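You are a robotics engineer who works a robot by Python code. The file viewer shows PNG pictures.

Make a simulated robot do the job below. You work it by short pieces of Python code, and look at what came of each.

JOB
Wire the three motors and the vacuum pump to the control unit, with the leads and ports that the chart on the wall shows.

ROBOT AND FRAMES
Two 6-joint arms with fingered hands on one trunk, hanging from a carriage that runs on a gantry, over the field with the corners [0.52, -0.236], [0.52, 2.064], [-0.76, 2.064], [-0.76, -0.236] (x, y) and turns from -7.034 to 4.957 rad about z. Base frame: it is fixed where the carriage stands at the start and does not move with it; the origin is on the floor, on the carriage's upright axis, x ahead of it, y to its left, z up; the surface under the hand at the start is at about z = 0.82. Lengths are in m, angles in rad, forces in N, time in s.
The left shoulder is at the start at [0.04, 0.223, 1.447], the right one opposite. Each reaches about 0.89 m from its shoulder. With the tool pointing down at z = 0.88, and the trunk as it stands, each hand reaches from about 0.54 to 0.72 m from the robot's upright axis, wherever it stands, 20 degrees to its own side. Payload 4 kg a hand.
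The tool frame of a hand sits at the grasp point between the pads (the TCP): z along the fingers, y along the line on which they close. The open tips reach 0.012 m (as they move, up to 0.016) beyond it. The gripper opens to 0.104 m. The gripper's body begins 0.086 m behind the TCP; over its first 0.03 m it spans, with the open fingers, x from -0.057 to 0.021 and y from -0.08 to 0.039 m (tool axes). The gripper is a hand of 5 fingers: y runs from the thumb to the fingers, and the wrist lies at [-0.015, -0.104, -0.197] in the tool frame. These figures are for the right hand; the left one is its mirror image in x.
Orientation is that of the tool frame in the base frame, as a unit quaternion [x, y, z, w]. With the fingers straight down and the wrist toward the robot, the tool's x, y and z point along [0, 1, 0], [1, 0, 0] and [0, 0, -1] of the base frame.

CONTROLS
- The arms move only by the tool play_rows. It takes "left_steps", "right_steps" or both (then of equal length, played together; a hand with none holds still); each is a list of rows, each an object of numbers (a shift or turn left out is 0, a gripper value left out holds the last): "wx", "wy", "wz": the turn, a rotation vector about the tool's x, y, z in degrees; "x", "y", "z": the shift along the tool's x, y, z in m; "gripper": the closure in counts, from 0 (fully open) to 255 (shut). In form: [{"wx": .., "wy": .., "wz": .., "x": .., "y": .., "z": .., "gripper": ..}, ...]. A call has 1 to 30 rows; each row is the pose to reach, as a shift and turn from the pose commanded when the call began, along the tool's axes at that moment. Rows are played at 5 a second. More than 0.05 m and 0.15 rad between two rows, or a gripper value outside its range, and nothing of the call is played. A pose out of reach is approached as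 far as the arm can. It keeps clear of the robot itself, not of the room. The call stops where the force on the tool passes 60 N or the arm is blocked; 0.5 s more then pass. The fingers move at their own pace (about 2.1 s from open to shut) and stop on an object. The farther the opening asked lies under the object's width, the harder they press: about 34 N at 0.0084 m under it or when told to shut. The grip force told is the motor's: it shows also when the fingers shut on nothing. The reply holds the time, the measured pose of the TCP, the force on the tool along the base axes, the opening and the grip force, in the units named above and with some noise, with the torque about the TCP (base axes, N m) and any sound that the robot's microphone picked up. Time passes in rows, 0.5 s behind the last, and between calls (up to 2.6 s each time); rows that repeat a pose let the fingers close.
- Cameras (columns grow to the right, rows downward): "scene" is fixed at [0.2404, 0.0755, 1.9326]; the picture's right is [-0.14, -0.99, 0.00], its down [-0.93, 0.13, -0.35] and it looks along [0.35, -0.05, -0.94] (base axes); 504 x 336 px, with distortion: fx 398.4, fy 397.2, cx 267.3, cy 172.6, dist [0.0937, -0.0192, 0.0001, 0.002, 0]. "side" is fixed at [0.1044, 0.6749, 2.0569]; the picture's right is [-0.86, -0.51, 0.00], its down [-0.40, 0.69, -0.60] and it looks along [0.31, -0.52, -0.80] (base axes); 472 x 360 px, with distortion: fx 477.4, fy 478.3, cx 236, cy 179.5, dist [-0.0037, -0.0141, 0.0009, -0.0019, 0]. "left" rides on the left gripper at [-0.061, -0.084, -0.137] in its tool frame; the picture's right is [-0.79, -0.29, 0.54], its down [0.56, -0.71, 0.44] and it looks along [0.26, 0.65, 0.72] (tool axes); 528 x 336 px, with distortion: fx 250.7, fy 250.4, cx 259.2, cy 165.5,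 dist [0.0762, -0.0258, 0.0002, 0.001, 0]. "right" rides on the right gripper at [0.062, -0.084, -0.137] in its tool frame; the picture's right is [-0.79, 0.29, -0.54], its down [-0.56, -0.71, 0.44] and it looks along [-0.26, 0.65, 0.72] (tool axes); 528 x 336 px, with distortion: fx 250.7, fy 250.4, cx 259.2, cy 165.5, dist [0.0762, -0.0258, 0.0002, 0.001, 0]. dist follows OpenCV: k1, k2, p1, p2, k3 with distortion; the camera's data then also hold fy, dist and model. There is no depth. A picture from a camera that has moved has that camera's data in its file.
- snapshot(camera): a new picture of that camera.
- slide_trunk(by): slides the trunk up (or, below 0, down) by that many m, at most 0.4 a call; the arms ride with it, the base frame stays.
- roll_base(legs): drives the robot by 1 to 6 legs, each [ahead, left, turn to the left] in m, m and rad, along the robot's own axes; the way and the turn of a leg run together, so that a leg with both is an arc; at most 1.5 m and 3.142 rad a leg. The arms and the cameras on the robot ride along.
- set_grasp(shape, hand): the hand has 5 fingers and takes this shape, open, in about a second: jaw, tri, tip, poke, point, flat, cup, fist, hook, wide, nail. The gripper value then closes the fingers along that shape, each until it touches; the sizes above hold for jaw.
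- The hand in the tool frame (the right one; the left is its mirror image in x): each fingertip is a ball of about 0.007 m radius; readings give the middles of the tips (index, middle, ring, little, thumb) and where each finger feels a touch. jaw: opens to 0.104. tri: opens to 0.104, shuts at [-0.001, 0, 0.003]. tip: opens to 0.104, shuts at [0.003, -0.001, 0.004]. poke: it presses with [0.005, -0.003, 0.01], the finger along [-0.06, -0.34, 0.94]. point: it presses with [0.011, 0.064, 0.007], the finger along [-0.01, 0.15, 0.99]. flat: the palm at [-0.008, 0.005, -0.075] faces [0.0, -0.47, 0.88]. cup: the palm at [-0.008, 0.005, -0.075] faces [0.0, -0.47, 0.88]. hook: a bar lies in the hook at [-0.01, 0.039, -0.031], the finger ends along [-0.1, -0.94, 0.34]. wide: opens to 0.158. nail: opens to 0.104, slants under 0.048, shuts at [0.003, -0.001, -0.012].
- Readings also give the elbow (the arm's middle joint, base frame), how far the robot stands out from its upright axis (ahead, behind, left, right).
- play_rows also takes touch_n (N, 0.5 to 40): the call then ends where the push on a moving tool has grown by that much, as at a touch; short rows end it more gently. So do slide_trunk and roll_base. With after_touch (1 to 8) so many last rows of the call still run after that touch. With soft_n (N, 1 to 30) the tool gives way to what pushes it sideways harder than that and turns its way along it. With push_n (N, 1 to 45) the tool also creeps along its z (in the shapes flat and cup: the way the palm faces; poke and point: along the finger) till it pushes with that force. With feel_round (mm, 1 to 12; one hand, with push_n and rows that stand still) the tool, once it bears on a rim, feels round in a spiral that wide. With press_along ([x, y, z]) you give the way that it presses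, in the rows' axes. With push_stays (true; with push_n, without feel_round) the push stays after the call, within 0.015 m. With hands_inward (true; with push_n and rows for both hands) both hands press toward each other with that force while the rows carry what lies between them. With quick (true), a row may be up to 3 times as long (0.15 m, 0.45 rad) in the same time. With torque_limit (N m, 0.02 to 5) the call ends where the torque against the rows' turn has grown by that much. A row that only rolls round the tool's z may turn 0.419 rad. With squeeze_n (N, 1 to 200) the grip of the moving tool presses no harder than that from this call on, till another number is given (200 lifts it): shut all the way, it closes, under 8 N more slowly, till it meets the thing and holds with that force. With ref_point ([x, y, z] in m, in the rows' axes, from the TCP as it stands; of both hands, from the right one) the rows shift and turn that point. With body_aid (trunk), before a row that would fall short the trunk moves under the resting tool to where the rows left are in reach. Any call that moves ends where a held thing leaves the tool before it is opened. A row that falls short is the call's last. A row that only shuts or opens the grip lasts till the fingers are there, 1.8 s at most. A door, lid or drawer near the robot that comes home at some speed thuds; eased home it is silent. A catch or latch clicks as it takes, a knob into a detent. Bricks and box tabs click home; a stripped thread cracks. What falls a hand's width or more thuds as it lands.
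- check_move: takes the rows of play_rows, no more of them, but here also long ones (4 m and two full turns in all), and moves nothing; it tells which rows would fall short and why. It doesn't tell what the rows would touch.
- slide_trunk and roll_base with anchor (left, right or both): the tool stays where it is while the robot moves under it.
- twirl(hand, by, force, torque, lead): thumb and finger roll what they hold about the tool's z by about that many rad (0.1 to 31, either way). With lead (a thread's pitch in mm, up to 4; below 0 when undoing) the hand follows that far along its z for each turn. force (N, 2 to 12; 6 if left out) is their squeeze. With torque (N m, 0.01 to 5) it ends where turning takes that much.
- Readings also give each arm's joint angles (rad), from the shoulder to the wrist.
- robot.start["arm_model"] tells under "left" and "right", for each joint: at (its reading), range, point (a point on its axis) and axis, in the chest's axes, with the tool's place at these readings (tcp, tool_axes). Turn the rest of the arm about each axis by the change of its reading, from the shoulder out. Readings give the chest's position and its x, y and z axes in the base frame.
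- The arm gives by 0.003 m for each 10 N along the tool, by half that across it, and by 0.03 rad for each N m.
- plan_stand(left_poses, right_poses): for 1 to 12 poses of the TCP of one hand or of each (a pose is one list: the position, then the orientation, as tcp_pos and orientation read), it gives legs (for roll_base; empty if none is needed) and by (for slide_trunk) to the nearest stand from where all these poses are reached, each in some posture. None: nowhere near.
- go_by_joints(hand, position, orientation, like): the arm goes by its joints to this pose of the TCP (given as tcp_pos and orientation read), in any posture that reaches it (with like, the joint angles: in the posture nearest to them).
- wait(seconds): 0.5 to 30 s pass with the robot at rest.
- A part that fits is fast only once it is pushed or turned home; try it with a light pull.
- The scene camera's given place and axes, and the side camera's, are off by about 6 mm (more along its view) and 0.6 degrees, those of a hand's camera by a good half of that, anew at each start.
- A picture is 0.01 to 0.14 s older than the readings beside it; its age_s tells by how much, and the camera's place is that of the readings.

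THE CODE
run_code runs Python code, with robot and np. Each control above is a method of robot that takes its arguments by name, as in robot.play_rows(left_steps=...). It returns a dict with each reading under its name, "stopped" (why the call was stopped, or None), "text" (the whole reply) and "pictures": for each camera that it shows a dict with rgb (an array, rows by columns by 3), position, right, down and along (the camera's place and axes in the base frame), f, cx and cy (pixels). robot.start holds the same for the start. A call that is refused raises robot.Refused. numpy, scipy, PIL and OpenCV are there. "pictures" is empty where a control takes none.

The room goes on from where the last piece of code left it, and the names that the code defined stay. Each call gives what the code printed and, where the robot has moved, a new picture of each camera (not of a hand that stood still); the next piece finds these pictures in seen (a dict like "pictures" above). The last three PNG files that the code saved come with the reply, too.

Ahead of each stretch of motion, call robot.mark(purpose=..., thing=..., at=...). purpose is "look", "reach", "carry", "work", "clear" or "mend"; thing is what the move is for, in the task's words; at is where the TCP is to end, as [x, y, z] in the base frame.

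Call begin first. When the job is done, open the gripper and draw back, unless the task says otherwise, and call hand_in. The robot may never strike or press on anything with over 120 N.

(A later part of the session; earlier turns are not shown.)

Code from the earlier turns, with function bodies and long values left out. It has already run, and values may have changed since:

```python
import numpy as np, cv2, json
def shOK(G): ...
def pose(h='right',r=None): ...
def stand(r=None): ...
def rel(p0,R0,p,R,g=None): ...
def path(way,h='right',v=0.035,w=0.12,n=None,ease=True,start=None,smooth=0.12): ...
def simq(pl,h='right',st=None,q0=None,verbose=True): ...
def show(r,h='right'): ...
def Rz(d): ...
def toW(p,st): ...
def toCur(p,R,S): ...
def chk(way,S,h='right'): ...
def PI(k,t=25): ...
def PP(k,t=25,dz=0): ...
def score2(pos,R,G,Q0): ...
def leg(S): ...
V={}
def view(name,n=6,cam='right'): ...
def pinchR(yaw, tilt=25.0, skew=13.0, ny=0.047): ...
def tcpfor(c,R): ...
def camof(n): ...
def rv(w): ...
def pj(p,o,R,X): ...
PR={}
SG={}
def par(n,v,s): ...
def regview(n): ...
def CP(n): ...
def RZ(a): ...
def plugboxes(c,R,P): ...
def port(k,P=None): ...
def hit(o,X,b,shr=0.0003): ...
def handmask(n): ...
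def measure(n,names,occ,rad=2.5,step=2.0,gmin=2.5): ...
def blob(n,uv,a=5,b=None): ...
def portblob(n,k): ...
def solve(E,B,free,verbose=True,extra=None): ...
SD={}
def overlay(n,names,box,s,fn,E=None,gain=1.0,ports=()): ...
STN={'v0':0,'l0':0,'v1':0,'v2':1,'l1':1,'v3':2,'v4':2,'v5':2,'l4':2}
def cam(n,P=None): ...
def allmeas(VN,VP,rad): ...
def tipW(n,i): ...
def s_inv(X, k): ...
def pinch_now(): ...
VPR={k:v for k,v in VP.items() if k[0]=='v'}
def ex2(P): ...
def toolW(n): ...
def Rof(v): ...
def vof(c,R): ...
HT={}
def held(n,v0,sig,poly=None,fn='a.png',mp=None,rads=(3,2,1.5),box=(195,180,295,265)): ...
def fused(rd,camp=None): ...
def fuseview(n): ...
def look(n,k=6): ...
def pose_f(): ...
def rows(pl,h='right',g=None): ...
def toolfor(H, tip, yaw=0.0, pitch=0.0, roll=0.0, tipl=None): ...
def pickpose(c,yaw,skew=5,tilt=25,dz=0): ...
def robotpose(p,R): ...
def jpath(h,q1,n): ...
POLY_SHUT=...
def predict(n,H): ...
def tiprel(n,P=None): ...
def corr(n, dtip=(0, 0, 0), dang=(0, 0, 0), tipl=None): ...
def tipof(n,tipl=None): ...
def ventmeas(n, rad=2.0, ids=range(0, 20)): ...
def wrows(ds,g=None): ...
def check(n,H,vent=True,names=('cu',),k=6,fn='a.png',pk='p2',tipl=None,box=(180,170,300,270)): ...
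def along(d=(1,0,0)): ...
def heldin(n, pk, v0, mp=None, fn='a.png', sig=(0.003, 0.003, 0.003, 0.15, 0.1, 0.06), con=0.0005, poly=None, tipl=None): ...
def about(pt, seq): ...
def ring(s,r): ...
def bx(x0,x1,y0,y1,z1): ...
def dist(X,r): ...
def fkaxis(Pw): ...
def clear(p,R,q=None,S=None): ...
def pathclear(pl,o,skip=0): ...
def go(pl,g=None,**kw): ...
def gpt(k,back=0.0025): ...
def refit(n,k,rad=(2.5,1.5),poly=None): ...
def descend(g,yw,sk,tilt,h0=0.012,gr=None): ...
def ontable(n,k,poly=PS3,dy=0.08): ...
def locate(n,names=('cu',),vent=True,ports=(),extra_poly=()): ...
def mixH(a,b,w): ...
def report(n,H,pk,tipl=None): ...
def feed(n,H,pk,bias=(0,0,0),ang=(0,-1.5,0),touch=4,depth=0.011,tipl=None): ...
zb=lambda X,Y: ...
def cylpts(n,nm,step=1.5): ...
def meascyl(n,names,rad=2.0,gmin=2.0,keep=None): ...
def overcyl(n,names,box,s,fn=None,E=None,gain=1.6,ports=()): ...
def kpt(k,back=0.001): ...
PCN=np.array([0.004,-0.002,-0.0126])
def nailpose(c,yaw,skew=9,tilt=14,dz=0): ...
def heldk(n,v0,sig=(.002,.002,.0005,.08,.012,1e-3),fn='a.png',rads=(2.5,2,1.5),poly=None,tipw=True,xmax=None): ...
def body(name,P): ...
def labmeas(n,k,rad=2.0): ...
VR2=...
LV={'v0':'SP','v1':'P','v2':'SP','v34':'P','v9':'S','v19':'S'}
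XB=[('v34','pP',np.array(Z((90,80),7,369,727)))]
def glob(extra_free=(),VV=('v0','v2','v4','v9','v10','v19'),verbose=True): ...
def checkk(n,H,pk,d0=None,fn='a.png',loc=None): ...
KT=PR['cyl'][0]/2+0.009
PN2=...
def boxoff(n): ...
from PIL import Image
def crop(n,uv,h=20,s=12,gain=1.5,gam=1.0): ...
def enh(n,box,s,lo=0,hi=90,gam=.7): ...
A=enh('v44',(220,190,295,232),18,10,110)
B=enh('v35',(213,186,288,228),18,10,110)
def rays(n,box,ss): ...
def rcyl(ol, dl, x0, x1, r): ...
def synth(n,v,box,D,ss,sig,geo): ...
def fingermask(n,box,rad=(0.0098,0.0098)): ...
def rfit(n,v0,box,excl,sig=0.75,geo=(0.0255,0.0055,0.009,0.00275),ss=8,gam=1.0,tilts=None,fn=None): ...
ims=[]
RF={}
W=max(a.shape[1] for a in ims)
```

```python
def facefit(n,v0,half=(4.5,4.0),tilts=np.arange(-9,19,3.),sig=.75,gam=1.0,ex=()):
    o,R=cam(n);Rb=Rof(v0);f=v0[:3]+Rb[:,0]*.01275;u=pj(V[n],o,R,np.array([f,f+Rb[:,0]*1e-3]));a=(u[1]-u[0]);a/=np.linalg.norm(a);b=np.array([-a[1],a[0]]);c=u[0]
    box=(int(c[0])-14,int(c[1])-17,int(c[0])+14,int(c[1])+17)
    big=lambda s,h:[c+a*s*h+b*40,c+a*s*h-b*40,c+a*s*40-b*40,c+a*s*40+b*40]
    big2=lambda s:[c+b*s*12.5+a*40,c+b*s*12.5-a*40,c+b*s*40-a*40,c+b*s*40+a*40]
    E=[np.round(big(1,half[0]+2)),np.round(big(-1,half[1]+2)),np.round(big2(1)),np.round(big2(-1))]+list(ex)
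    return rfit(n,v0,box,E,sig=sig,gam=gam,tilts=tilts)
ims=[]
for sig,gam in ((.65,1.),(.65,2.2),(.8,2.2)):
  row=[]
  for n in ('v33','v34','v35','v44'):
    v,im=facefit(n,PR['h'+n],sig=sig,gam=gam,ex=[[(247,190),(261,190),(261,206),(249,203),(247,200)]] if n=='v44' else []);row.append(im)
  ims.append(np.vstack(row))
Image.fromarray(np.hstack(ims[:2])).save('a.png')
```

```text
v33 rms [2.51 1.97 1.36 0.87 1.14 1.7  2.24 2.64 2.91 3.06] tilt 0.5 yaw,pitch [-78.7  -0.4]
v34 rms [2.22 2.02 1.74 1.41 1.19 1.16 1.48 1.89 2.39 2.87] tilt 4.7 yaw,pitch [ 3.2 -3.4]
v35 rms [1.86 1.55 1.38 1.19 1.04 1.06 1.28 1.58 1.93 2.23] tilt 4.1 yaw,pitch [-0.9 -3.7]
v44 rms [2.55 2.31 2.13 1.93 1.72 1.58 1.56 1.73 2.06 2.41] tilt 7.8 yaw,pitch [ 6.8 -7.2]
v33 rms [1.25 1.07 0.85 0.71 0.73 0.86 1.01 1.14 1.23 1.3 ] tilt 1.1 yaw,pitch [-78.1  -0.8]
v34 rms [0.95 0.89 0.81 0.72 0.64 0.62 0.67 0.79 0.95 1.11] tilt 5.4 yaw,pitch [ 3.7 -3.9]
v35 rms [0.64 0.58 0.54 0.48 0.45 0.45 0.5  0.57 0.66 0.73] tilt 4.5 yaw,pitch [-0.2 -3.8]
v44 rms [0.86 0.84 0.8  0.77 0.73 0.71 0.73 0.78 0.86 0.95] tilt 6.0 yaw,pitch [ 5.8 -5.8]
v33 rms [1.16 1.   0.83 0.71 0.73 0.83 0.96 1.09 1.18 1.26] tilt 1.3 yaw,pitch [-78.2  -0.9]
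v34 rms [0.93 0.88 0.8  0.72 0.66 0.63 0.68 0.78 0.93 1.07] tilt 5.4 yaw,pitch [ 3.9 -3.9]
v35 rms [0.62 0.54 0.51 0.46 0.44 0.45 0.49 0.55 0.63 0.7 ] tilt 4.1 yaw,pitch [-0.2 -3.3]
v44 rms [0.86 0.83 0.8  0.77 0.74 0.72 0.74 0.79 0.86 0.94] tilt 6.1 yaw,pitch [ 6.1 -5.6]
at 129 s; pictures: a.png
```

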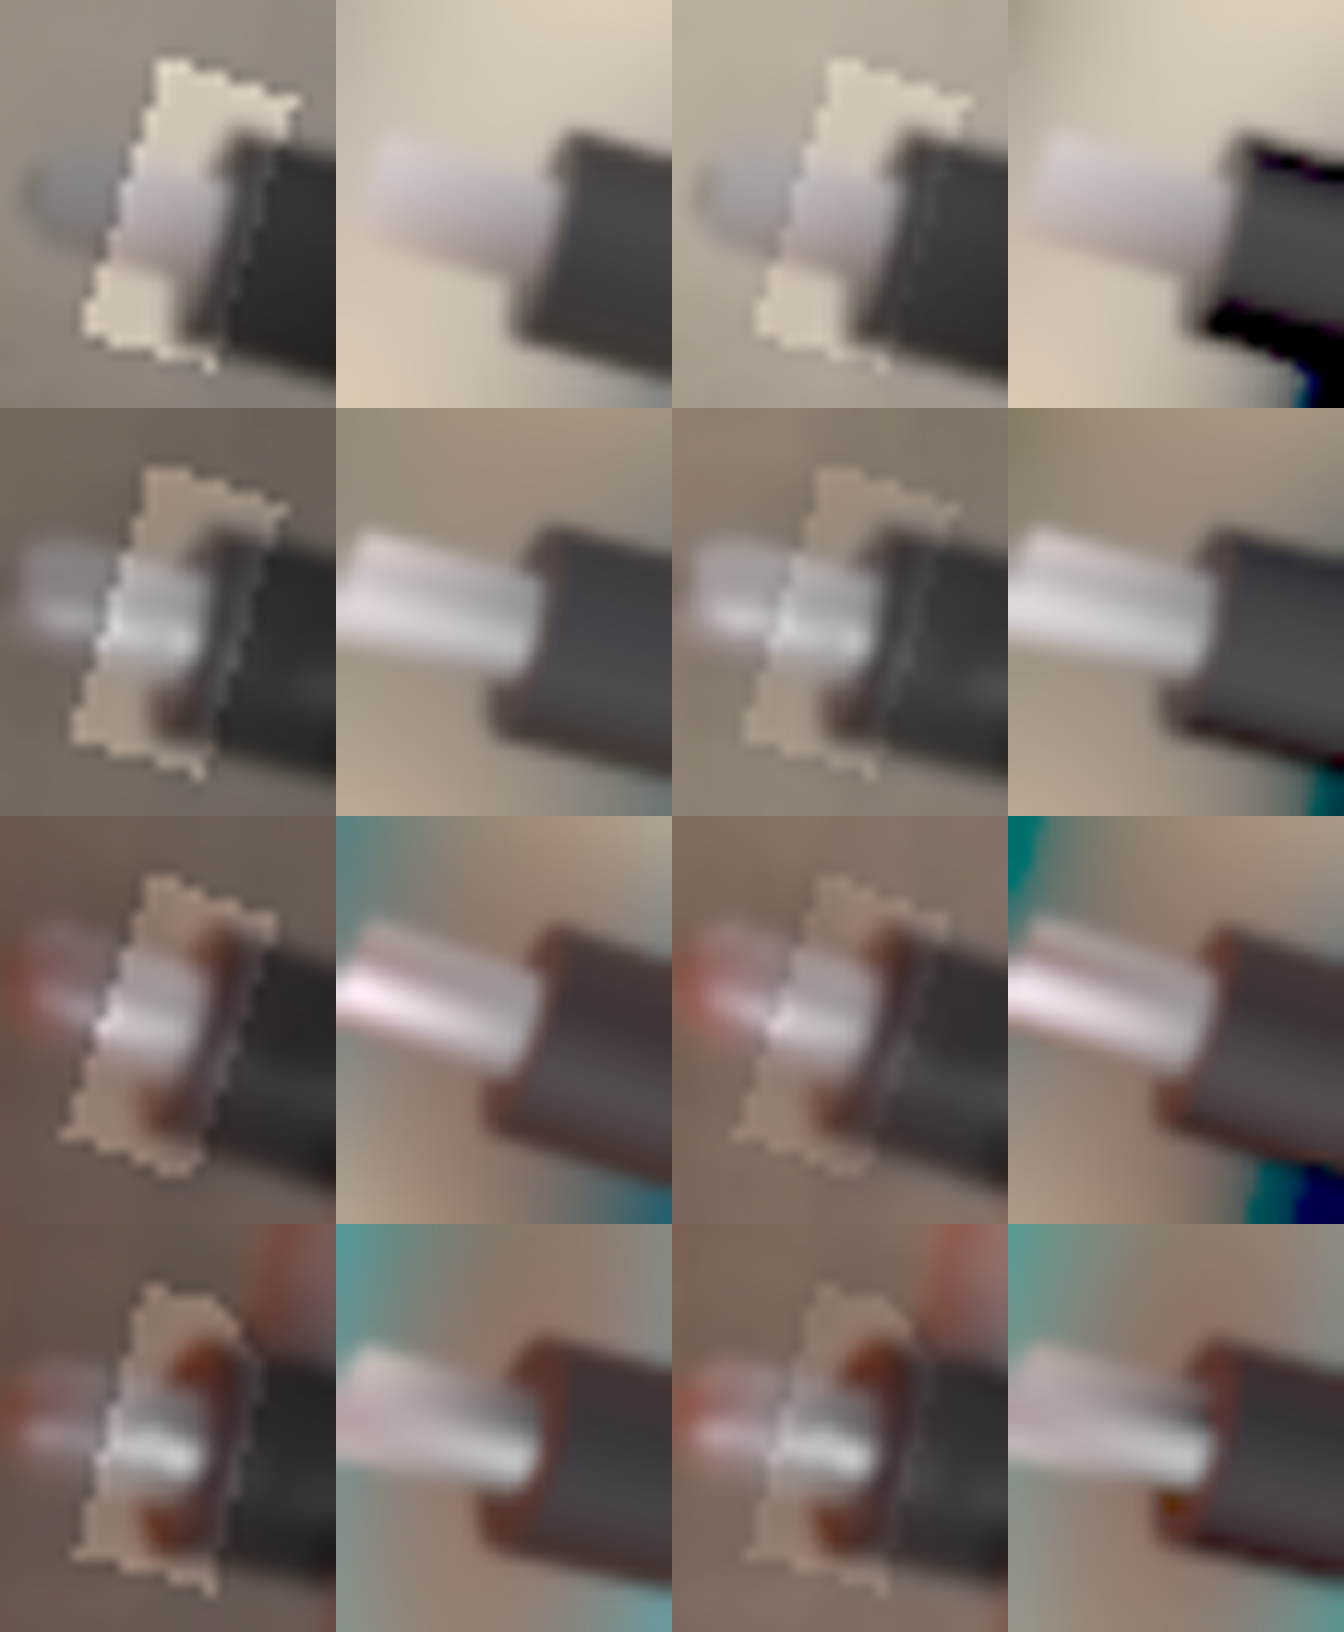

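```python
P=port('pP')
for tilt in (14,20,24):
  for sk in (9,14,18,22):
    o=[]
    for b in (0.016,0.019):
        R=pinchR(-2,tilt-3,sk,0.0);g=P-[b-0.002,0,-0.002];p=g-R@PCN
        c=clear(p,R);o.append({k:(v[0],round(float(v[1])*1e3,1)) for k,v in c.items() if k in('thumb','cam','fing')})
    p,R=nailpose(np.array([0.56,-0.365]),0,sk,tilt);low=min((p+R@np.array(a))[2] for a in [(-0.058,-0.007,-0.070),(-0.043,-0.007,-0.062),(-0.0096,-0.0025,-0.0505)])
    print(tilt,sk,o,'low',round(low,3))
```

```text
14 9 [{'cam': ('Ss', 44.0), 'thumb': ('P', 0.0), 'fing': ('P', 5.0)}, {'cam': ('Ss', 44.0), 'thumb': ('P', 3.0), 'fing': ('P', 8.0)}] low 0.862
14 14 [{'cam': ('Ss', 44.0), 'thumb': ('P', -3.0), 'fing': ('P', 8.0)}, {'cam': ('Ss', 45.0), 'thumb': ('P', 0.0), 'fing': ('P', 11.0)}] low 0.862
14 18 [{'cam': ('Ss', 46.0), 'thumb': ('P', -5.0), 'fing': ('P', 10.0)}, {'cam': ('Ss', 46.0), 'thumb': ('P', -2.0), 'fing': ('P', 13.0)}] low 0.862
14 22 [{'cam': ('Pm', 43.0), 'thumb': ('P', -8.0), 'fing': ('P', 12.0)}, {'cam': ('Pm', 43.0), 'thumb': ('P', -5.0), 'fing': ('P', 15.0)}] low 0.862
20 9 [{'cam': ('Ss', 49.0), 'thumb': ('P', 2.0), 'fing': ('P', 8.0)}, {'cam': ('Ss', 51.0), 'thumb': ('P', 5.0), 'fing': ('P', 11.0)}] low 0.859
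20 14 [{'cam': ('Ss', 48.0), 'thumb': ('P', -0.0), 'fing': ('P', 11.0)}, {'cam': ('Ss', 49.0), 'thumb': ('P', 3.0), 'fing': ('P', 14.0)}] low 0.859
20 18 [{'cam': ('Ss', 48.0), 'thumb': ('P', -2.0), 'fing': ('P', 13.0)}, {'cam': ('Ss', 48.0), 'thumb': ('P', 1.0), 'fing': ('P', 16.0)}] low 0.859
20 22 [{'cam': ('Ss', 48.0), 'thumb': ('P', -5.0), 'fing': ('P', 15.0)}, {'cam': ('Ss', 48.0), 'thumb': ('P', -2.0), 'fing': ('P', 18.0)}] low 0.859
24 9 [{'cam': ('Ss', 54.0), 'thumb': ('P', 3.0), 'fing': ('P', 10.0)}, {'cam': ('Ss', 55.0), 'thumb': ('P', 6.0), 'fing': ('P', 13.0)}] low 0.855
24 14 [{'cam': ('Ss', 51.0), 'thumb': ('P', 0.0), 'fing': ('P', 12.0)}, {'cam': ('Ss', 53.0), 'thumb': ('P', 3.0), 'fing': ('P', 15.0)}] low 0.855
24 18 [{'cam': ('Ss', 50.0), 'thumb': ('P', -2.0), 'fing': ('P', 15.0)}, {'cam': ('Ss', 51.0), 'thumb': ('P', 1.0), 'fing': ('P', 18.0)}] low 0.855
24 22 [{'cam': ('Ss', 49.0), 'thumb': ('P', -4.0), 'fing': ('P', 17.0)}, {'cam': ('Ss', 50.0), 'thumb': ('P', -1.0), 'fing': ('P', 20.0)}] low 0.855
at 129 s; pictures: none, as the robot has not moved
```

```python
n='v44';o,R=cam(n);pt,Rt=toolW(n)
im=enh(n,(230,110,360,320),5,5,150);Image.fromarray(im).save('a.png')
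def rayT(u,v):
    p=V[n];K=np.array([[p['f'],0,p['cx']],[0,p['fy'],p['cy']],[0,0,1.]]);xy=cv2.undistortPoints(np.array([[[u,v]]],float),K,np.array(p['dist'],float))[0,0]
    d=R@np.r_[xy,1];return Rt.T@(o-pt),Rt.T@d/np.linalg.norm(d)
def atx(u,v,x):
    a,d=rayT(u,v);t=(x-a[0])/d[0];return ((a+t*d)*1e3).round(1),round(t*1e3/V[n]['f'],2)
for nm,uv,x in [('th tip c',(266,228),-.0035),('th IP c',(262,262),-.003),('th prox c',(290,280),-.002),('idx tip',(259,197),.007),('idx DIP',(266,172),.007),('idx PIP',(284,140),.008)]:
    print(nm,atx(*uv,x))
print(pj(V[n],o,R,np.array(V[n]['rd']['right_fingertips'])[[0,4]]@Rt.T+pt))
```

```text
th tip c (array([ -3.5, -11.4, -15.2]), np.float64(0.62))
th IP c (array([ -3. , -34. , -23.3]), np.float64(0.55))
th prox c (array([ -2. , -46.5, -51.2]), np.float64(0.44))
idx tip (array([  7. ,   5.7, -13.4]), np.float64(0.64))
idx DIP (array([ 7. , 30.2, -9.3]), np.float64(0.71))
idx PIP (array([  8.,  55., -22.]), np.float64(0.75))
[[259.8129 195.6926]
 [265.4189 227.8599]]
at 129 s; pictures: a.png
```

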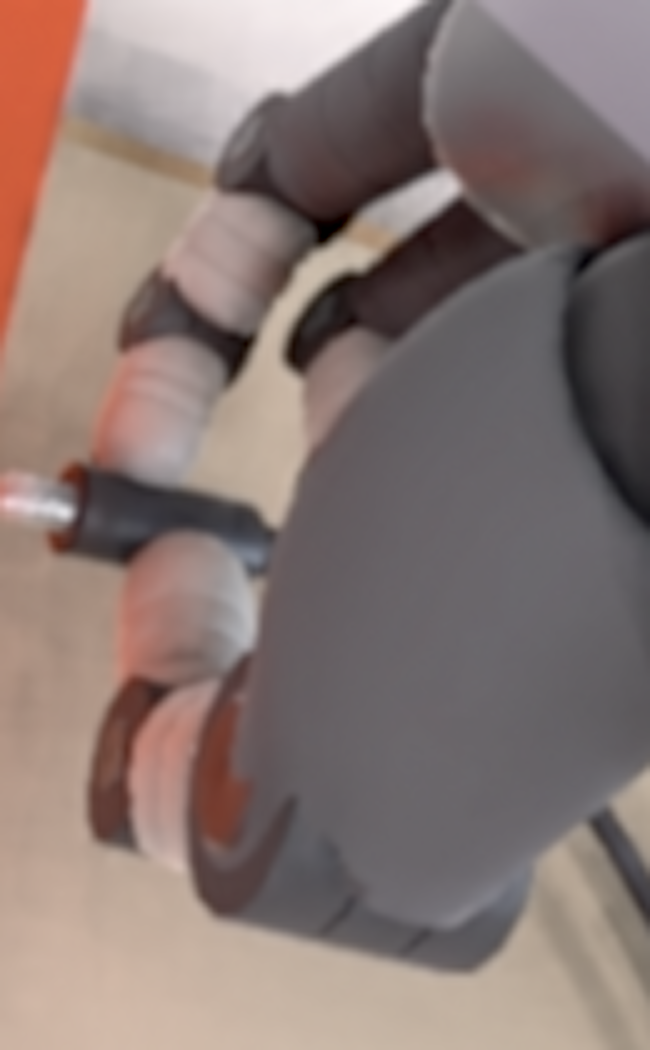

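```python
p0,R0=pose_f()
R1=Rz(-12)@R0
g=np.array([0.562,-0.365,0.8285]);p1=g-R1@PCN
robot.mark(purpose='mend',thing='black lead plug for the PUMP port',at=[float(a) for a in p1])
pl=path([(p1+[0.006,0,0.020],Rz(-9)@R0),(p1+[0,0,0.006],R1)],v=0.007,w=0.05,ease=False,start=(p0,R0))+[(p1+[0,0,z],R1) for z in (0.004,0.0025,0.001,0,-0.001,-0.002,-0.003)]
r=go(pl,touch_n=2.0);print(pinch_now())
look('v45',6);overcyl('v45',[],(185,150,325,275),8,'a.png',gain=1.5)
```

```text
right 14 rows; max err 0.0000 min margin 0.95 end q [-0.16  0.6   1.31 -0.1  -1.    1.87] joints min y -0.286 max x 0.551 min z 0.958 elbow [ 0.32 -0.04  1.1 ] wrist [ 0.54 -0.25  1.  ]
clearance {'wrist': ('S', 0.053), 'cam': ('Sm', 0.033), 'thumb': ('P', 0.019), 'fing': ('P', 0.025), 'fore': ('cu', 0.03)}
t 132.1 stopped: stopped in row 12 (right hand): the force on the tool changed by as much as was asked; the commanded pose now lies on the row's line, as far along as the tool got | pos [0.5595, -0.367, 0.8178] q [0.975, -0.188, 0.12, 0.021] F [0.7, 0.3, 1.3] M [-0.01, 0.0, -0.02] w 0.0039 grip 5.0
    right_fingertips: [[0.0051, 0.007, -0.0109], [-0.0101, -0.0042, -0.0569], [-0.027, -0.005, -0.0634], [-0.0434, -0.007, -0.0699], [-0.0039, -0.012, -0.0138]]
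    right_touch: [[0.0039, 0.0033, -0.0082], -, -, -, [-0.0018, -0.0074, -0.0111]]
    right_joint angles: [-0.176, 0.62, 0.0, 1.33, -0.077, -1.005, 1.864]
    right joints allow a turn about the tool's z of: [1.745, -1.047]
    stopped in row 12 (right hand): the force on the tool changed by as much as was asked; the commanded pose now lies on the row's line, as far along as the tool got
(array([ 0.559 , -0.3744,  0.8296]), array([ 0.5573, -0.3533,  0.8303]))
at 132 s; pictures: scene, right, side, a.png
```

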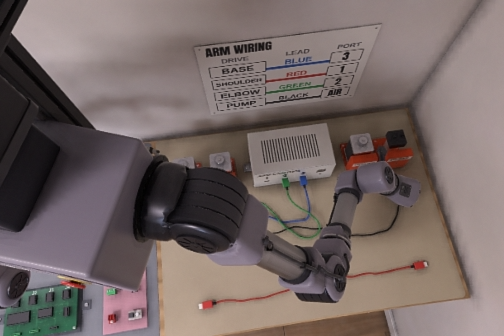

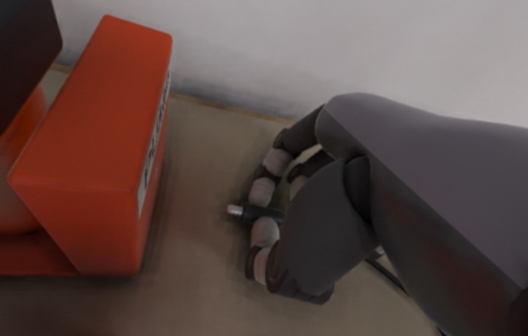

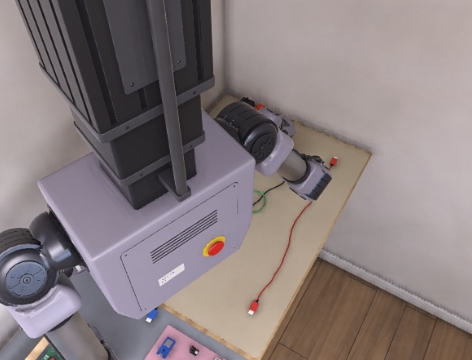

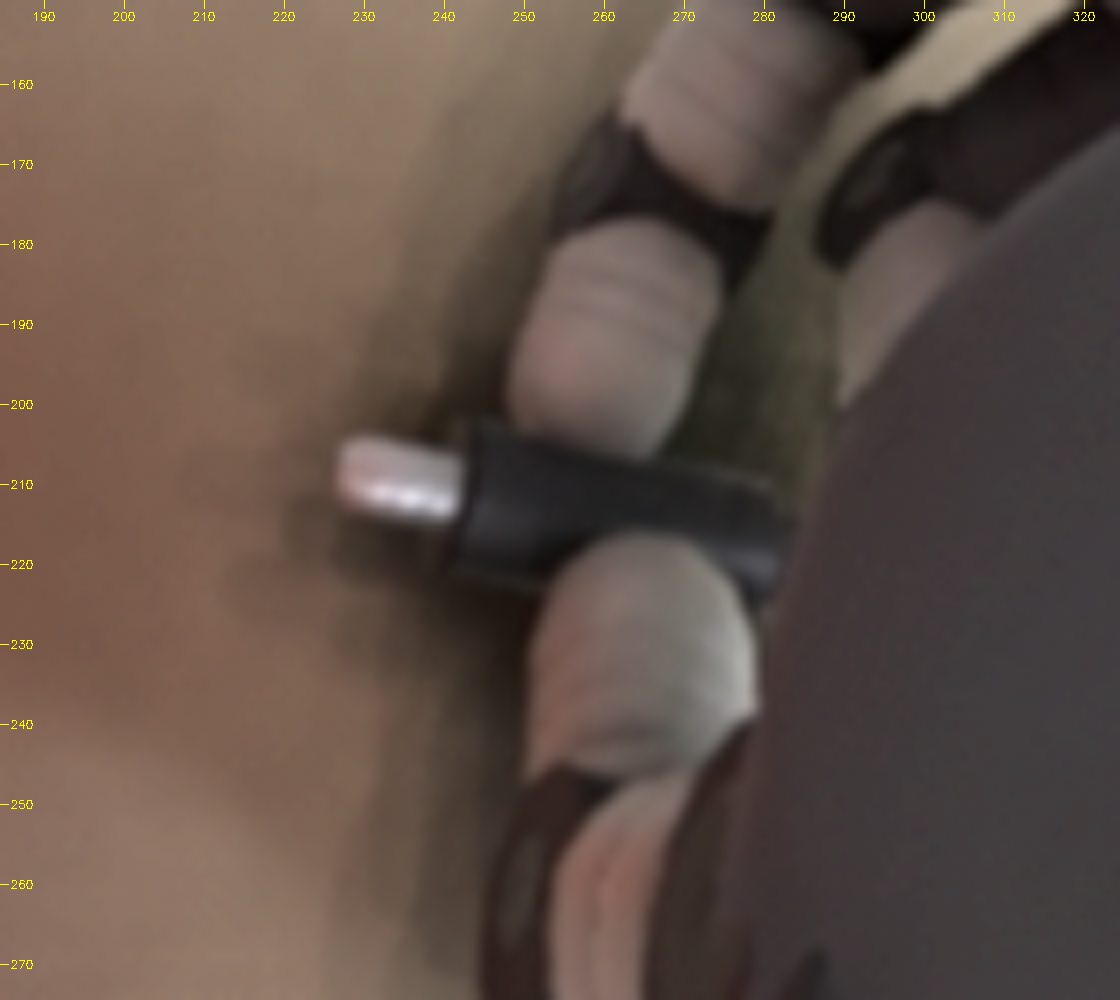

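```python
locate('v45',names=('bP','bS'),vent=False,extra_poly=[[(215,180),(300,180),(300,300),(215,300)]])
v0=predict('v45',HT['v43']);v0[2]=PR['tab'][0]+.0057;v0[4]=0;v0[3]+=.05
heldk('v45',v0,sig=(.002,.002,.0004,.2,.012,1e-3),poly=PN2,rads=(3,2.5,2,1.5),fn='b.png')
v=PR['hv45'];PR['kR']=np.array([v[0],v[1],v[3]])
g,yw=kpt('R',0.0068);print(g,yw)
p1,R1=nailpose(g,yw,16,20,0.003)
p0,R0=pose_f()
robot.mark(purpose='mend',thing='black lead plug for the PUMP port',at=[float(a) for a in p1])
pl=[(p0,R0),(p0+[0,0,.001],R0)]+path([(p1,R1)],n=3,ease=False,start=(p0+[0,0,.001],R0))
r=go(pl,g=202);print(pinch_now())
look('v46',6);overcyl('v46',[],(185,150,325,275),8,'a.png',gain=1.5)
```

```text
v45 d mm [-0.1  0.2 -0.2] sd [0.18 0.24 0.21] port resid []
v45 centre [ 0.5579 -0.3646  0.8272] yaw,pitch [-5.1  0.1] sd [0.26 0.36 0.4 ] [1.1 0.7] in tool [ 0.0012 -0.0021 -0.0098] [ 0.9287 -0.2873  0.2343] tips [[0.7, -9.7, 2.0], [-2.9, 11.2, 2.7]]
[ 0.5516 -0.3648  0.8285] -5.0977228265828405
right 5 rows; max err 0.0000 min margin 0.88 end q [-0.27  0.64  1.36 -0.12 -0.88  2.  ] joints min y -0.283 max x 0.540 min z 0.957 elbow [ 0.29 -0.05  1.11] wrist [ 0.51 -0.24  1.  ]
clearance {'wrist': ('S', 0.058), 'cam': ('Sm', 0.039), 'thumb': ('P', 0.04), 'fing': ('P', 0.057), 'fore': ('cu', 0.035)}
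t 134.4 stopped: None | pos [0.5518, -0.3636, 0.8181] q [0.968, -0.182, 0.169, 0.032] F [0.3, 0.2, 0.5] M [-0.03, 0.07, -0.01] w 0.0227 grip 0.0
    right_fingertips: [[0.0085, 0.0173, -0.0119], [-0.0108, -0.0025, -0.0481], [-0.0246, -0.007, -0.055], [-0.0423, -0.0097, -0.0624], [0.0001, -0.0183, -0.0135]]
    right_joint angles: [-0.262, 0.637, 0.0, 1.36, -0.122, -0.89, 2.0]
    right joints allow a turn about the tool's z of: [2.094, -0.698]
(array([ 0.5492, -0.3812,  0.8322]), array([ 0.5543, -0.3449,  0.8308]))
at 134 s; pictures: scene, right, side, b.png, a.png
```

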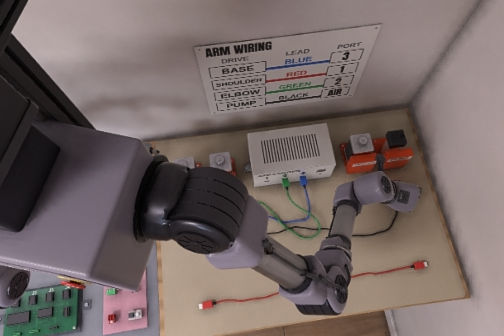

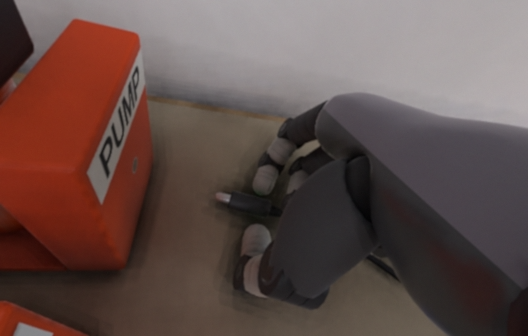

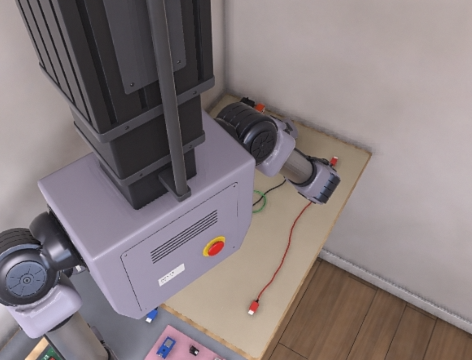

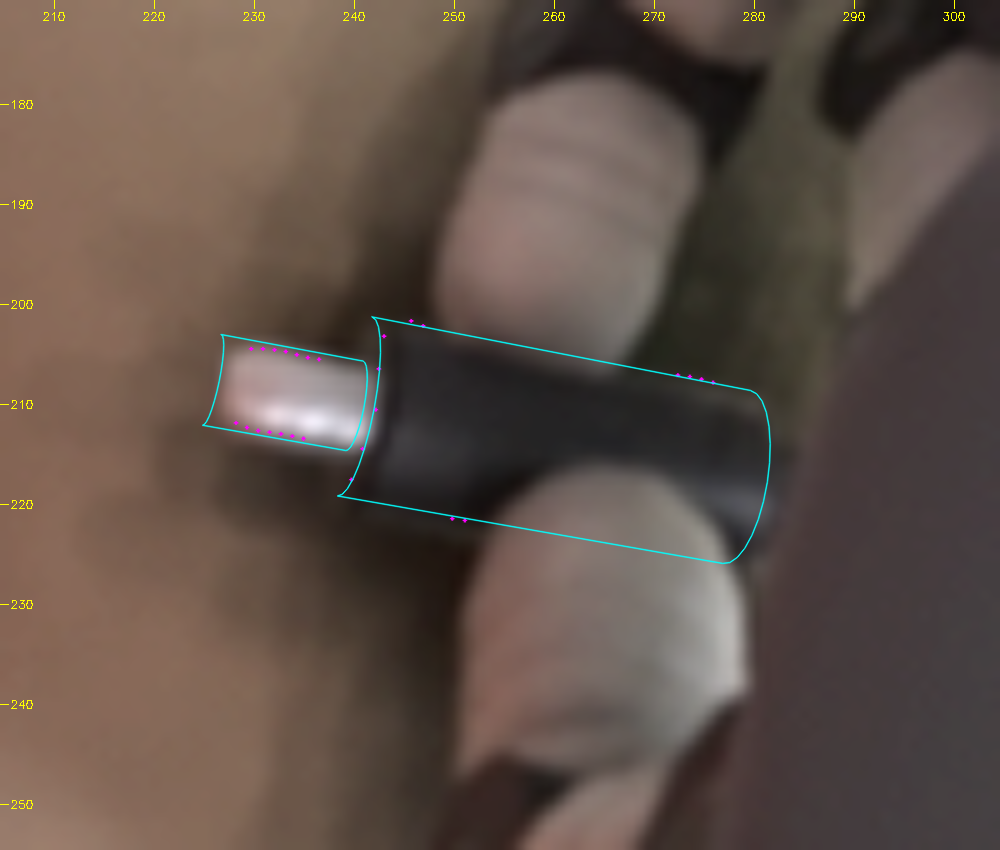

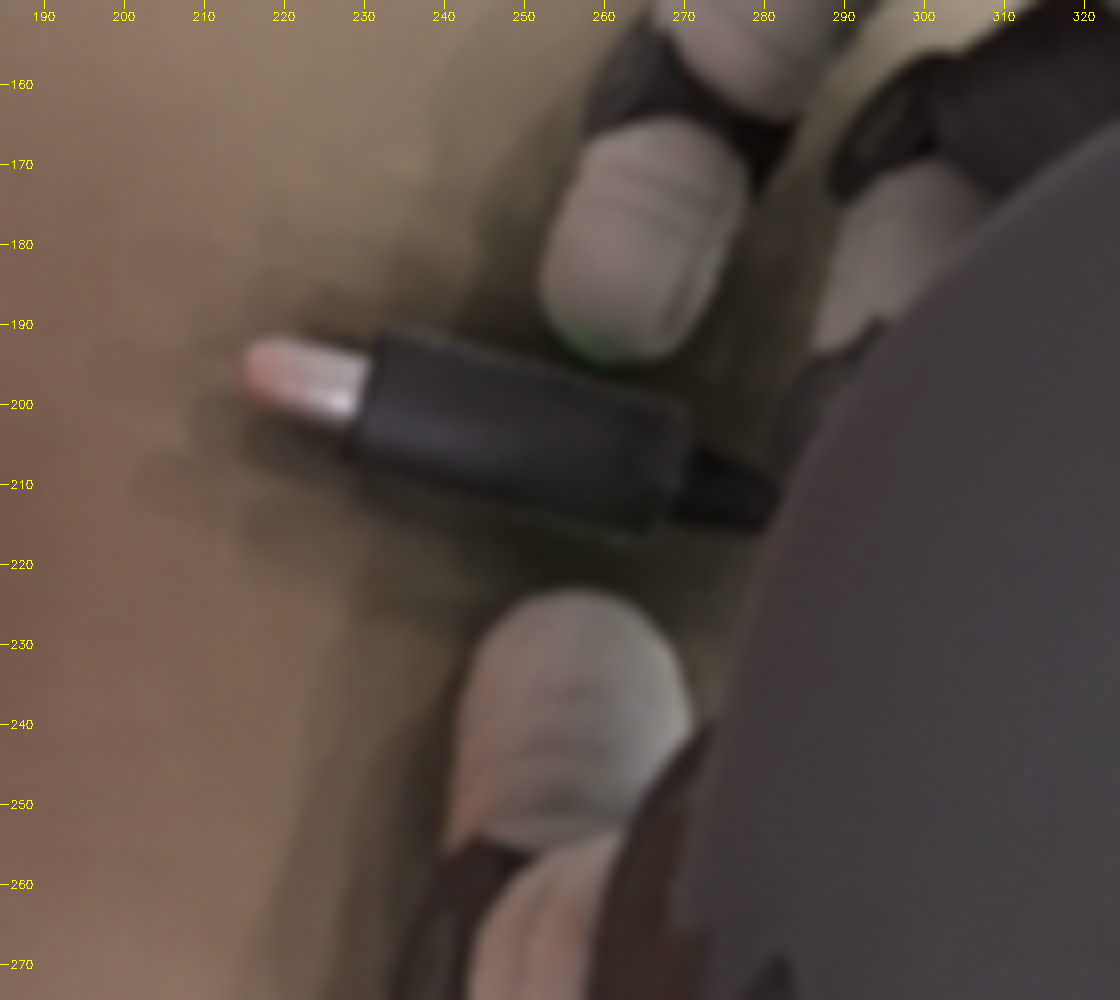

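```python
n='v46'
PO=[POLY_SHUT[0] if False else [(283,200),(330,130),(528,130),(528,336),(275,336),(275,230)],[(251,150),(285,150),(279,185),(270,196),(251,196)],[(238,221),(272,221),(275,336),(225,336)]]
locate(n,names=('bP','bS'),vent=False,extra_poly=[[(205,180),(300,180),(300,300),(205,300)]])
v0=PR['hv45'].copy();v0[1]-=.002;v0[2]=PR['tab'][0]+.0055;v0[3]-=.05
heldk(n,v0,sig=(.003,.003,.0003,.2,.01,1e-3),poly=PO,rads=(3.5,3,2,1.5),fn='b.png')
print(LV,[b for b in XB])
u=pj(V[n],*cam(n),port('pP')[None])[0];print(u)
E=labmeas(n,'P')
overlay(n,['bP','LP'],(80,50,170,220),8,'a.png',E,1.8,['pP'])
```

```text
v46 d mm [-0.4 -0.  -0.7] sd [0.19 0.1  0.17] port resid []
v46 centre [ 0.5572 -0.3694  0.827 ] yaw,pitch [-5.5  0.1] sd [0.25 0.36 0.3 ] [1.3 0.6] in tool [ 0.0102  0.0037 -0.0067] [ 0.9054 -0.2713  0.3266] tips [[-6.9, -12.2, 4.4], [-5.4, 24.4, 3.0]]
{'v0': 'SP', 'v1': 'P', 'v2': 'SP', 'v34': 'P', 'v9': 'S', 'v19': 'S'} [('v34', 'pP', array([142.2857, 183.4286]))]
[132.9873 165.3648]
at 134 s; pictures: b.png, a.png
```

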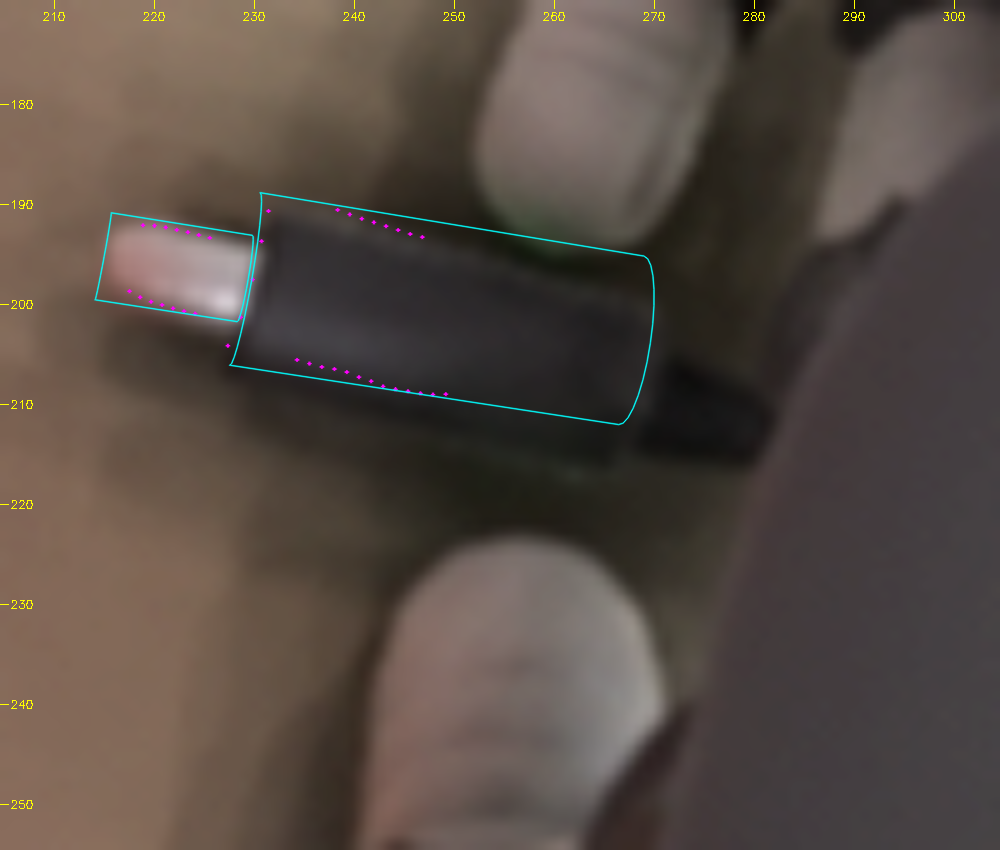

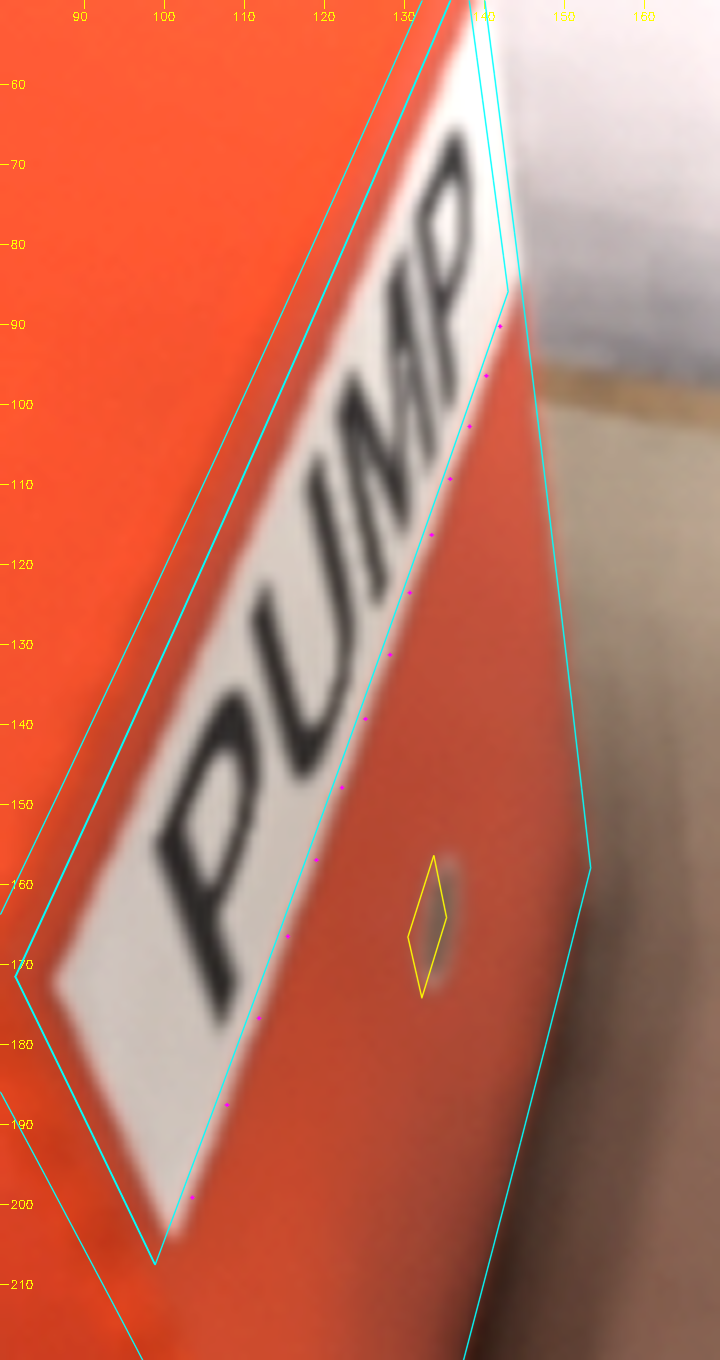

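```python
def ringblob(n,k,uv0=None,hw=5.0):
    # the grey ring stands out from the orange in the blue/red ratio
    o,R=cam(n);X=port(k);u=pj(V[n],o,R,np.array([X,X+[0,.001,0],X+[0,0,.001]]));A=(u[1:]-u[0]).T
    hy=hw if k in('pA','pP') else 8.5
    M=A@np.diag([hy**2,(hw if k in('pA','pP') else 4.5)**2])@A.T+np.eye(2)*2.2**2;Mi=np.linalg.inv(M);im=V[n]['f32'];f=im[...,0]-im[...,2]
    uv=u[0] if uv0 is None else np.array(uv0,float);yy,xx=np.mgrid[:f.shape[0],:f.shape[1]]
    for it in range(6):
        D=np.stack([xx-uv[0],yy-uv[1]],-1);d=np.sqrt(np.einsum('...i,ij,...j',D,Mi,D));rg=(d>1)&(d<1.5)
        c=np.linalg.lstsq(np.c_[np.ones(rg.sum()),D[rg]],f[rg],rcond=None)[0];bg=c[0]+D@c[1:]
        w=np.clip(bg-f,0,None)*(d<1);w=np.clip(w-.2*w.max(),0,None);uv=np.array([(w*xx).sum(),(w*yy).sum()])/w.sum()
    return uv,u[0]
for n in ('v46','v34','v1','v0','v2'):
    a,b=ringblob(n,'pP');print(n,a.round(2),b.round(2),(PR['d_'+n]*1e3).round(1),STN.get(n))
print(PR['lab'],SG['lab'],PR['box'],PR['bP'],PR['bS'],PR['tab'])
ims=[]
for n,box in (('v46',(70,30,170,280)),('v34',(70,30,170,280))):
    ims.append(overlay(n,['bP','LP'],box,6,None,None,1.6,['pP']))
Image.fromarray(np.hstack(ims)).save('a.png')
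print(VR2,VPR)
```

```text
v46 [134.45 164.76] [132.99 165.36] [-0.4 -0.  -0.7 -0.   2.3  0.2] 2
v34 [142.08 183.49] [142.21 183.42] [ 0.1  0.4 -0.1  0.8  0.2 -1. ] 2
v1 [ 57.09 171.47] [ 57.22 171.49] [ 0.1 -0.   0.1 -0.1 -0.5  0. ] 0
v0 [221.05 212.63] [221.04 212.56] [-0.1 -0.4  0.  -0.7 -0.   0.9] 0
v2 [205.17 118.46] [205.12 118.52] [-0.2  0.2 -0.2  0.6  0.5 -0. ] 1
[ 0.0656  0.0594  0.0794 -0.    ] (array([0.064 , 0.0605, 0.0785, 0.    ]), array([0.003, 0.003, 0.003, 0.001])) [0.0237 0.0717 0.0819] [ 0.6201 -0.3642] [ 0.62   -0.2645] [0.8215 0.0007]
{'v0': ['cu', 'ggrR', 'GgrR'], 'v2': ['cu'], 'v3': ['cu'], 'v4': ['cu'], 'v9': ['cu'], 'v5': ['ggrR', 'GgrR', 'grdR'], 'v6': ['ggrR', 'GgrR', 'grdR', 'GrdR'], 'v1': ['ggrR', 'GgrR', 'grdR', 'GrdR'], 'v19': ['cu']} {'v0': ['p1', 'p2', 'p3', 'pA', 'pS', 'pP'], 'v1': ['pP'], 'v2': ['p2', 'p3', 'pA', 'pS', 'pP'], 'v9': ['p1', 'p2', 'p3', 'pA']}
at 134 s; pictures: a.png
```

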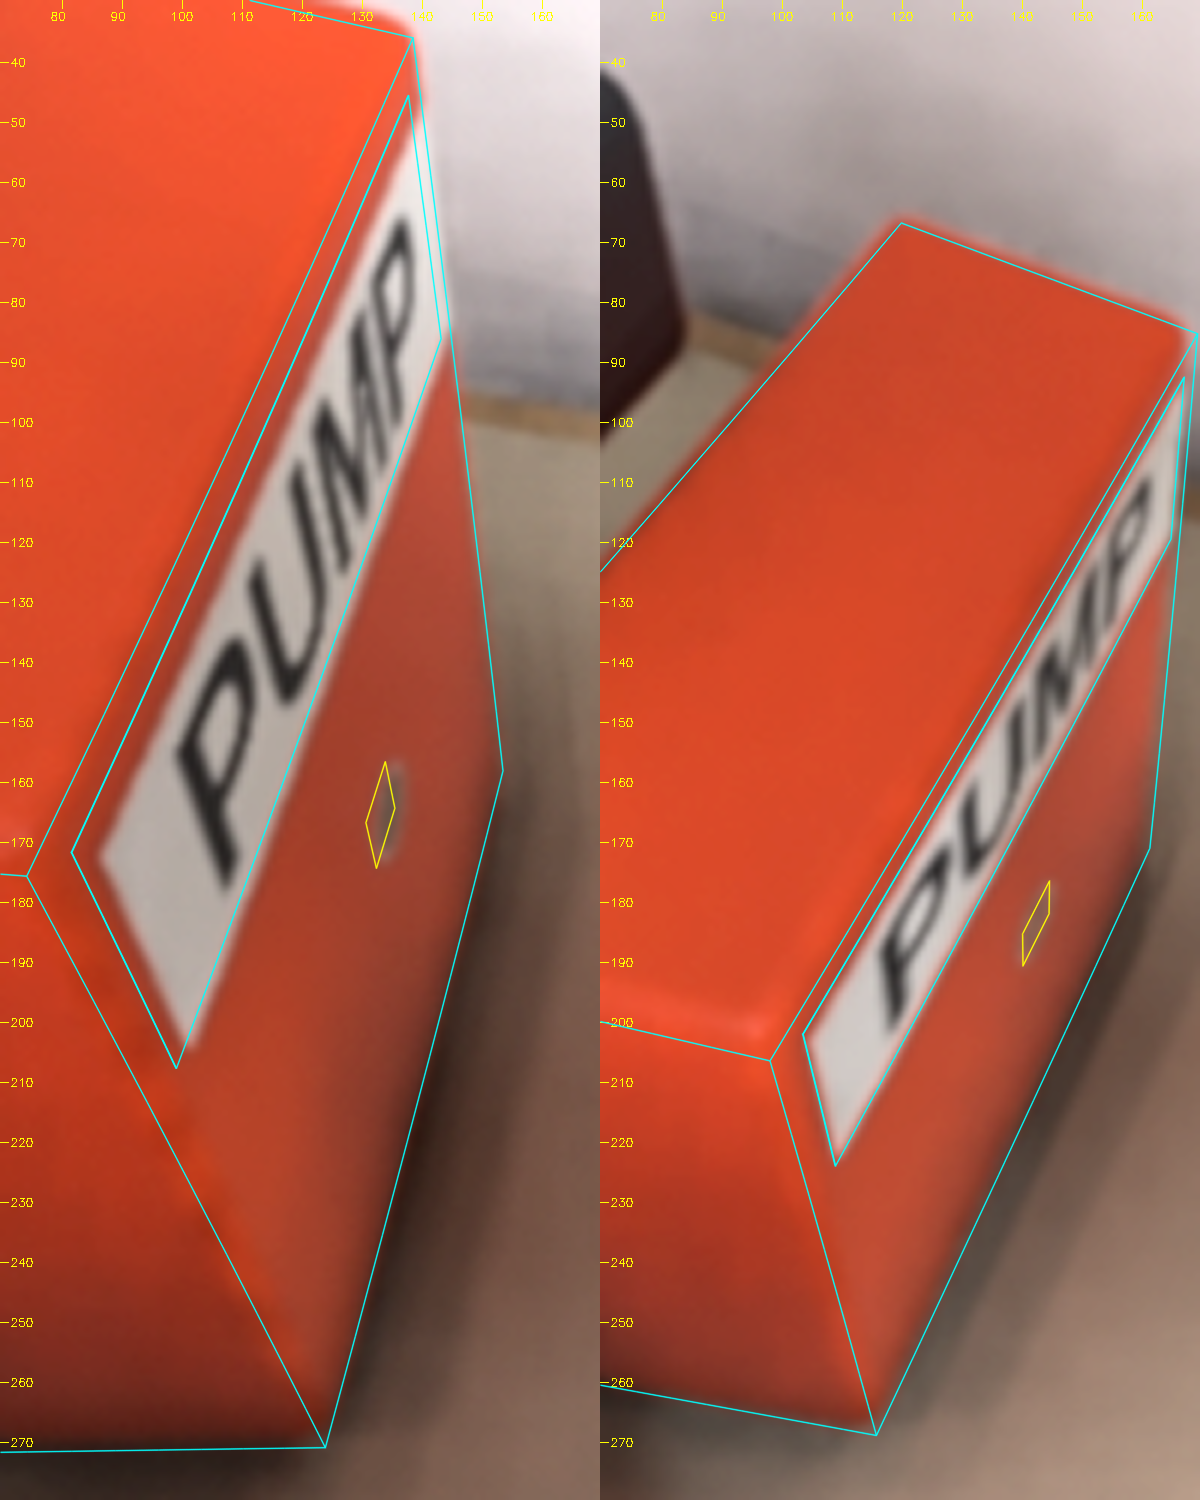

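```python
import copy
PRbak=copy.deepcopy(PR)
n='v46';PR['d_'+n]=SG['d_'+n][0].copy();print(SG['d_'+n])
XB[:]=[('v34','pP',ringblob('v34','pP')[0]),('v46','pP',ringblob('v46','pP')[0])]
for rad in (5,3,2):
    E=labmeas(n,'P',rad);solve(E,XB[1:],['d_'+n],verbose=True)
print((PR['d_'+n]*1e3).round(1))
LV['v46']='P'
E,B=glob(verbose=False);E,B=glob(verbose=False)
for k in ['lab','bP','bS','opP','opS','opA','op2','tab','m_right','d_v46','d_v34','s2']: print(k,(PR[k]*1e3).round(2),(SD[k]*1e3).round(2),'was',(PRbak[k]*1e3).round(2))
for k in ['p2','pA','pS','pP']: print(k,port(k).round(4),port(k,PRbak).round(4))
ims=[]
for n,box in (('v46',(70,30,170,280)),('v34',(70,30,170,280))):
    ims.append(overlay(n,['bP','LP'],box,6,None,[e for e in E if e[0]==n],1.6,['pP']))
Image.fromarray(np.hstack(ims)).save('a.png')
```

```text
(array([0., 0., 0., 0., 0., 0.]), array([0.0005, 0.0005, 0.0005, 0.0015, 0.0015, 0.0015]))
n 40 rms 0.898
n 40 rms 0.904
n 40 rms 0.905
[-0.1  0.7  0.5  0.4  1.8 -0.2]
n 1281 rms 0.414
n 1280 rms 0.414
lab [65.71 59.38 78.78 -0.02] [0.46 0.53 0.5  0.95] was [65.65 59.37 79.37 -0.02]
bP [ 620.51 -364.32] [0.79 1.19] was [ 620.14 -364.22]
bS [ 620.28 -264.56] [0.77 1.23] was [ 619.97 -264.53]
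opP [-0.63 38.09] [0.99 0.58] was [-0.57 38.19]
opS [-0.05 38.15] [1.09 0.69] was [-0.12 38.38]
opA [-78.42  37.38] [0.29 0.37] was [-78.35  37.38]
op2 [26.   37.08] [0.21 0.34] was [25.98 37.08]
tab [821.53   1.08] [0.64 1.98] was [821.52   0.72]
m_right [ 1.68  1.73  2.44  5.5   0.   -6.92] [0.44 0.42 0.81 1.16 1.38 1.38] was [ 1.71  1.69  2.75  5.3  -0.06 -6.79]
d_v46 [-0.07  0.57  0.19  0.64  1.2   0.05] [0.34 0.36 0.4  1.4  1.4  1.32] was [-0.43 -0.04 -0.7  -0.03  2.31  0.21]
d_v34 [ 0.15  0.12  0.02  0.3  -0.27 -1.29] [0.35 0.36 0.44 1.39 1.37 1.37] was [ 0.1   0.37 -0.09  0.77  0.15 -0.99]
s2 [ 0.52  1.19 -1.33] [0.71 0.59 1.09] was [ 0.52  1.01 -1.38]
p2 [ 0.6205 -0.0385  0.8586] [ 0.6204 -0.0388  0.8586]
pA [ 0.6206 -0.1429  0.8589] [ 0.6205 -0.1432  0.8589]
pS [ 0.6203 -0.2646  0.8597] [ 0.62   -0.2646  0.8599]
pP [ 0.6205 -0.365   0.8596] [ 0.6201 -0.3648  0.8597]
at 134 s; pictures: a.png
```

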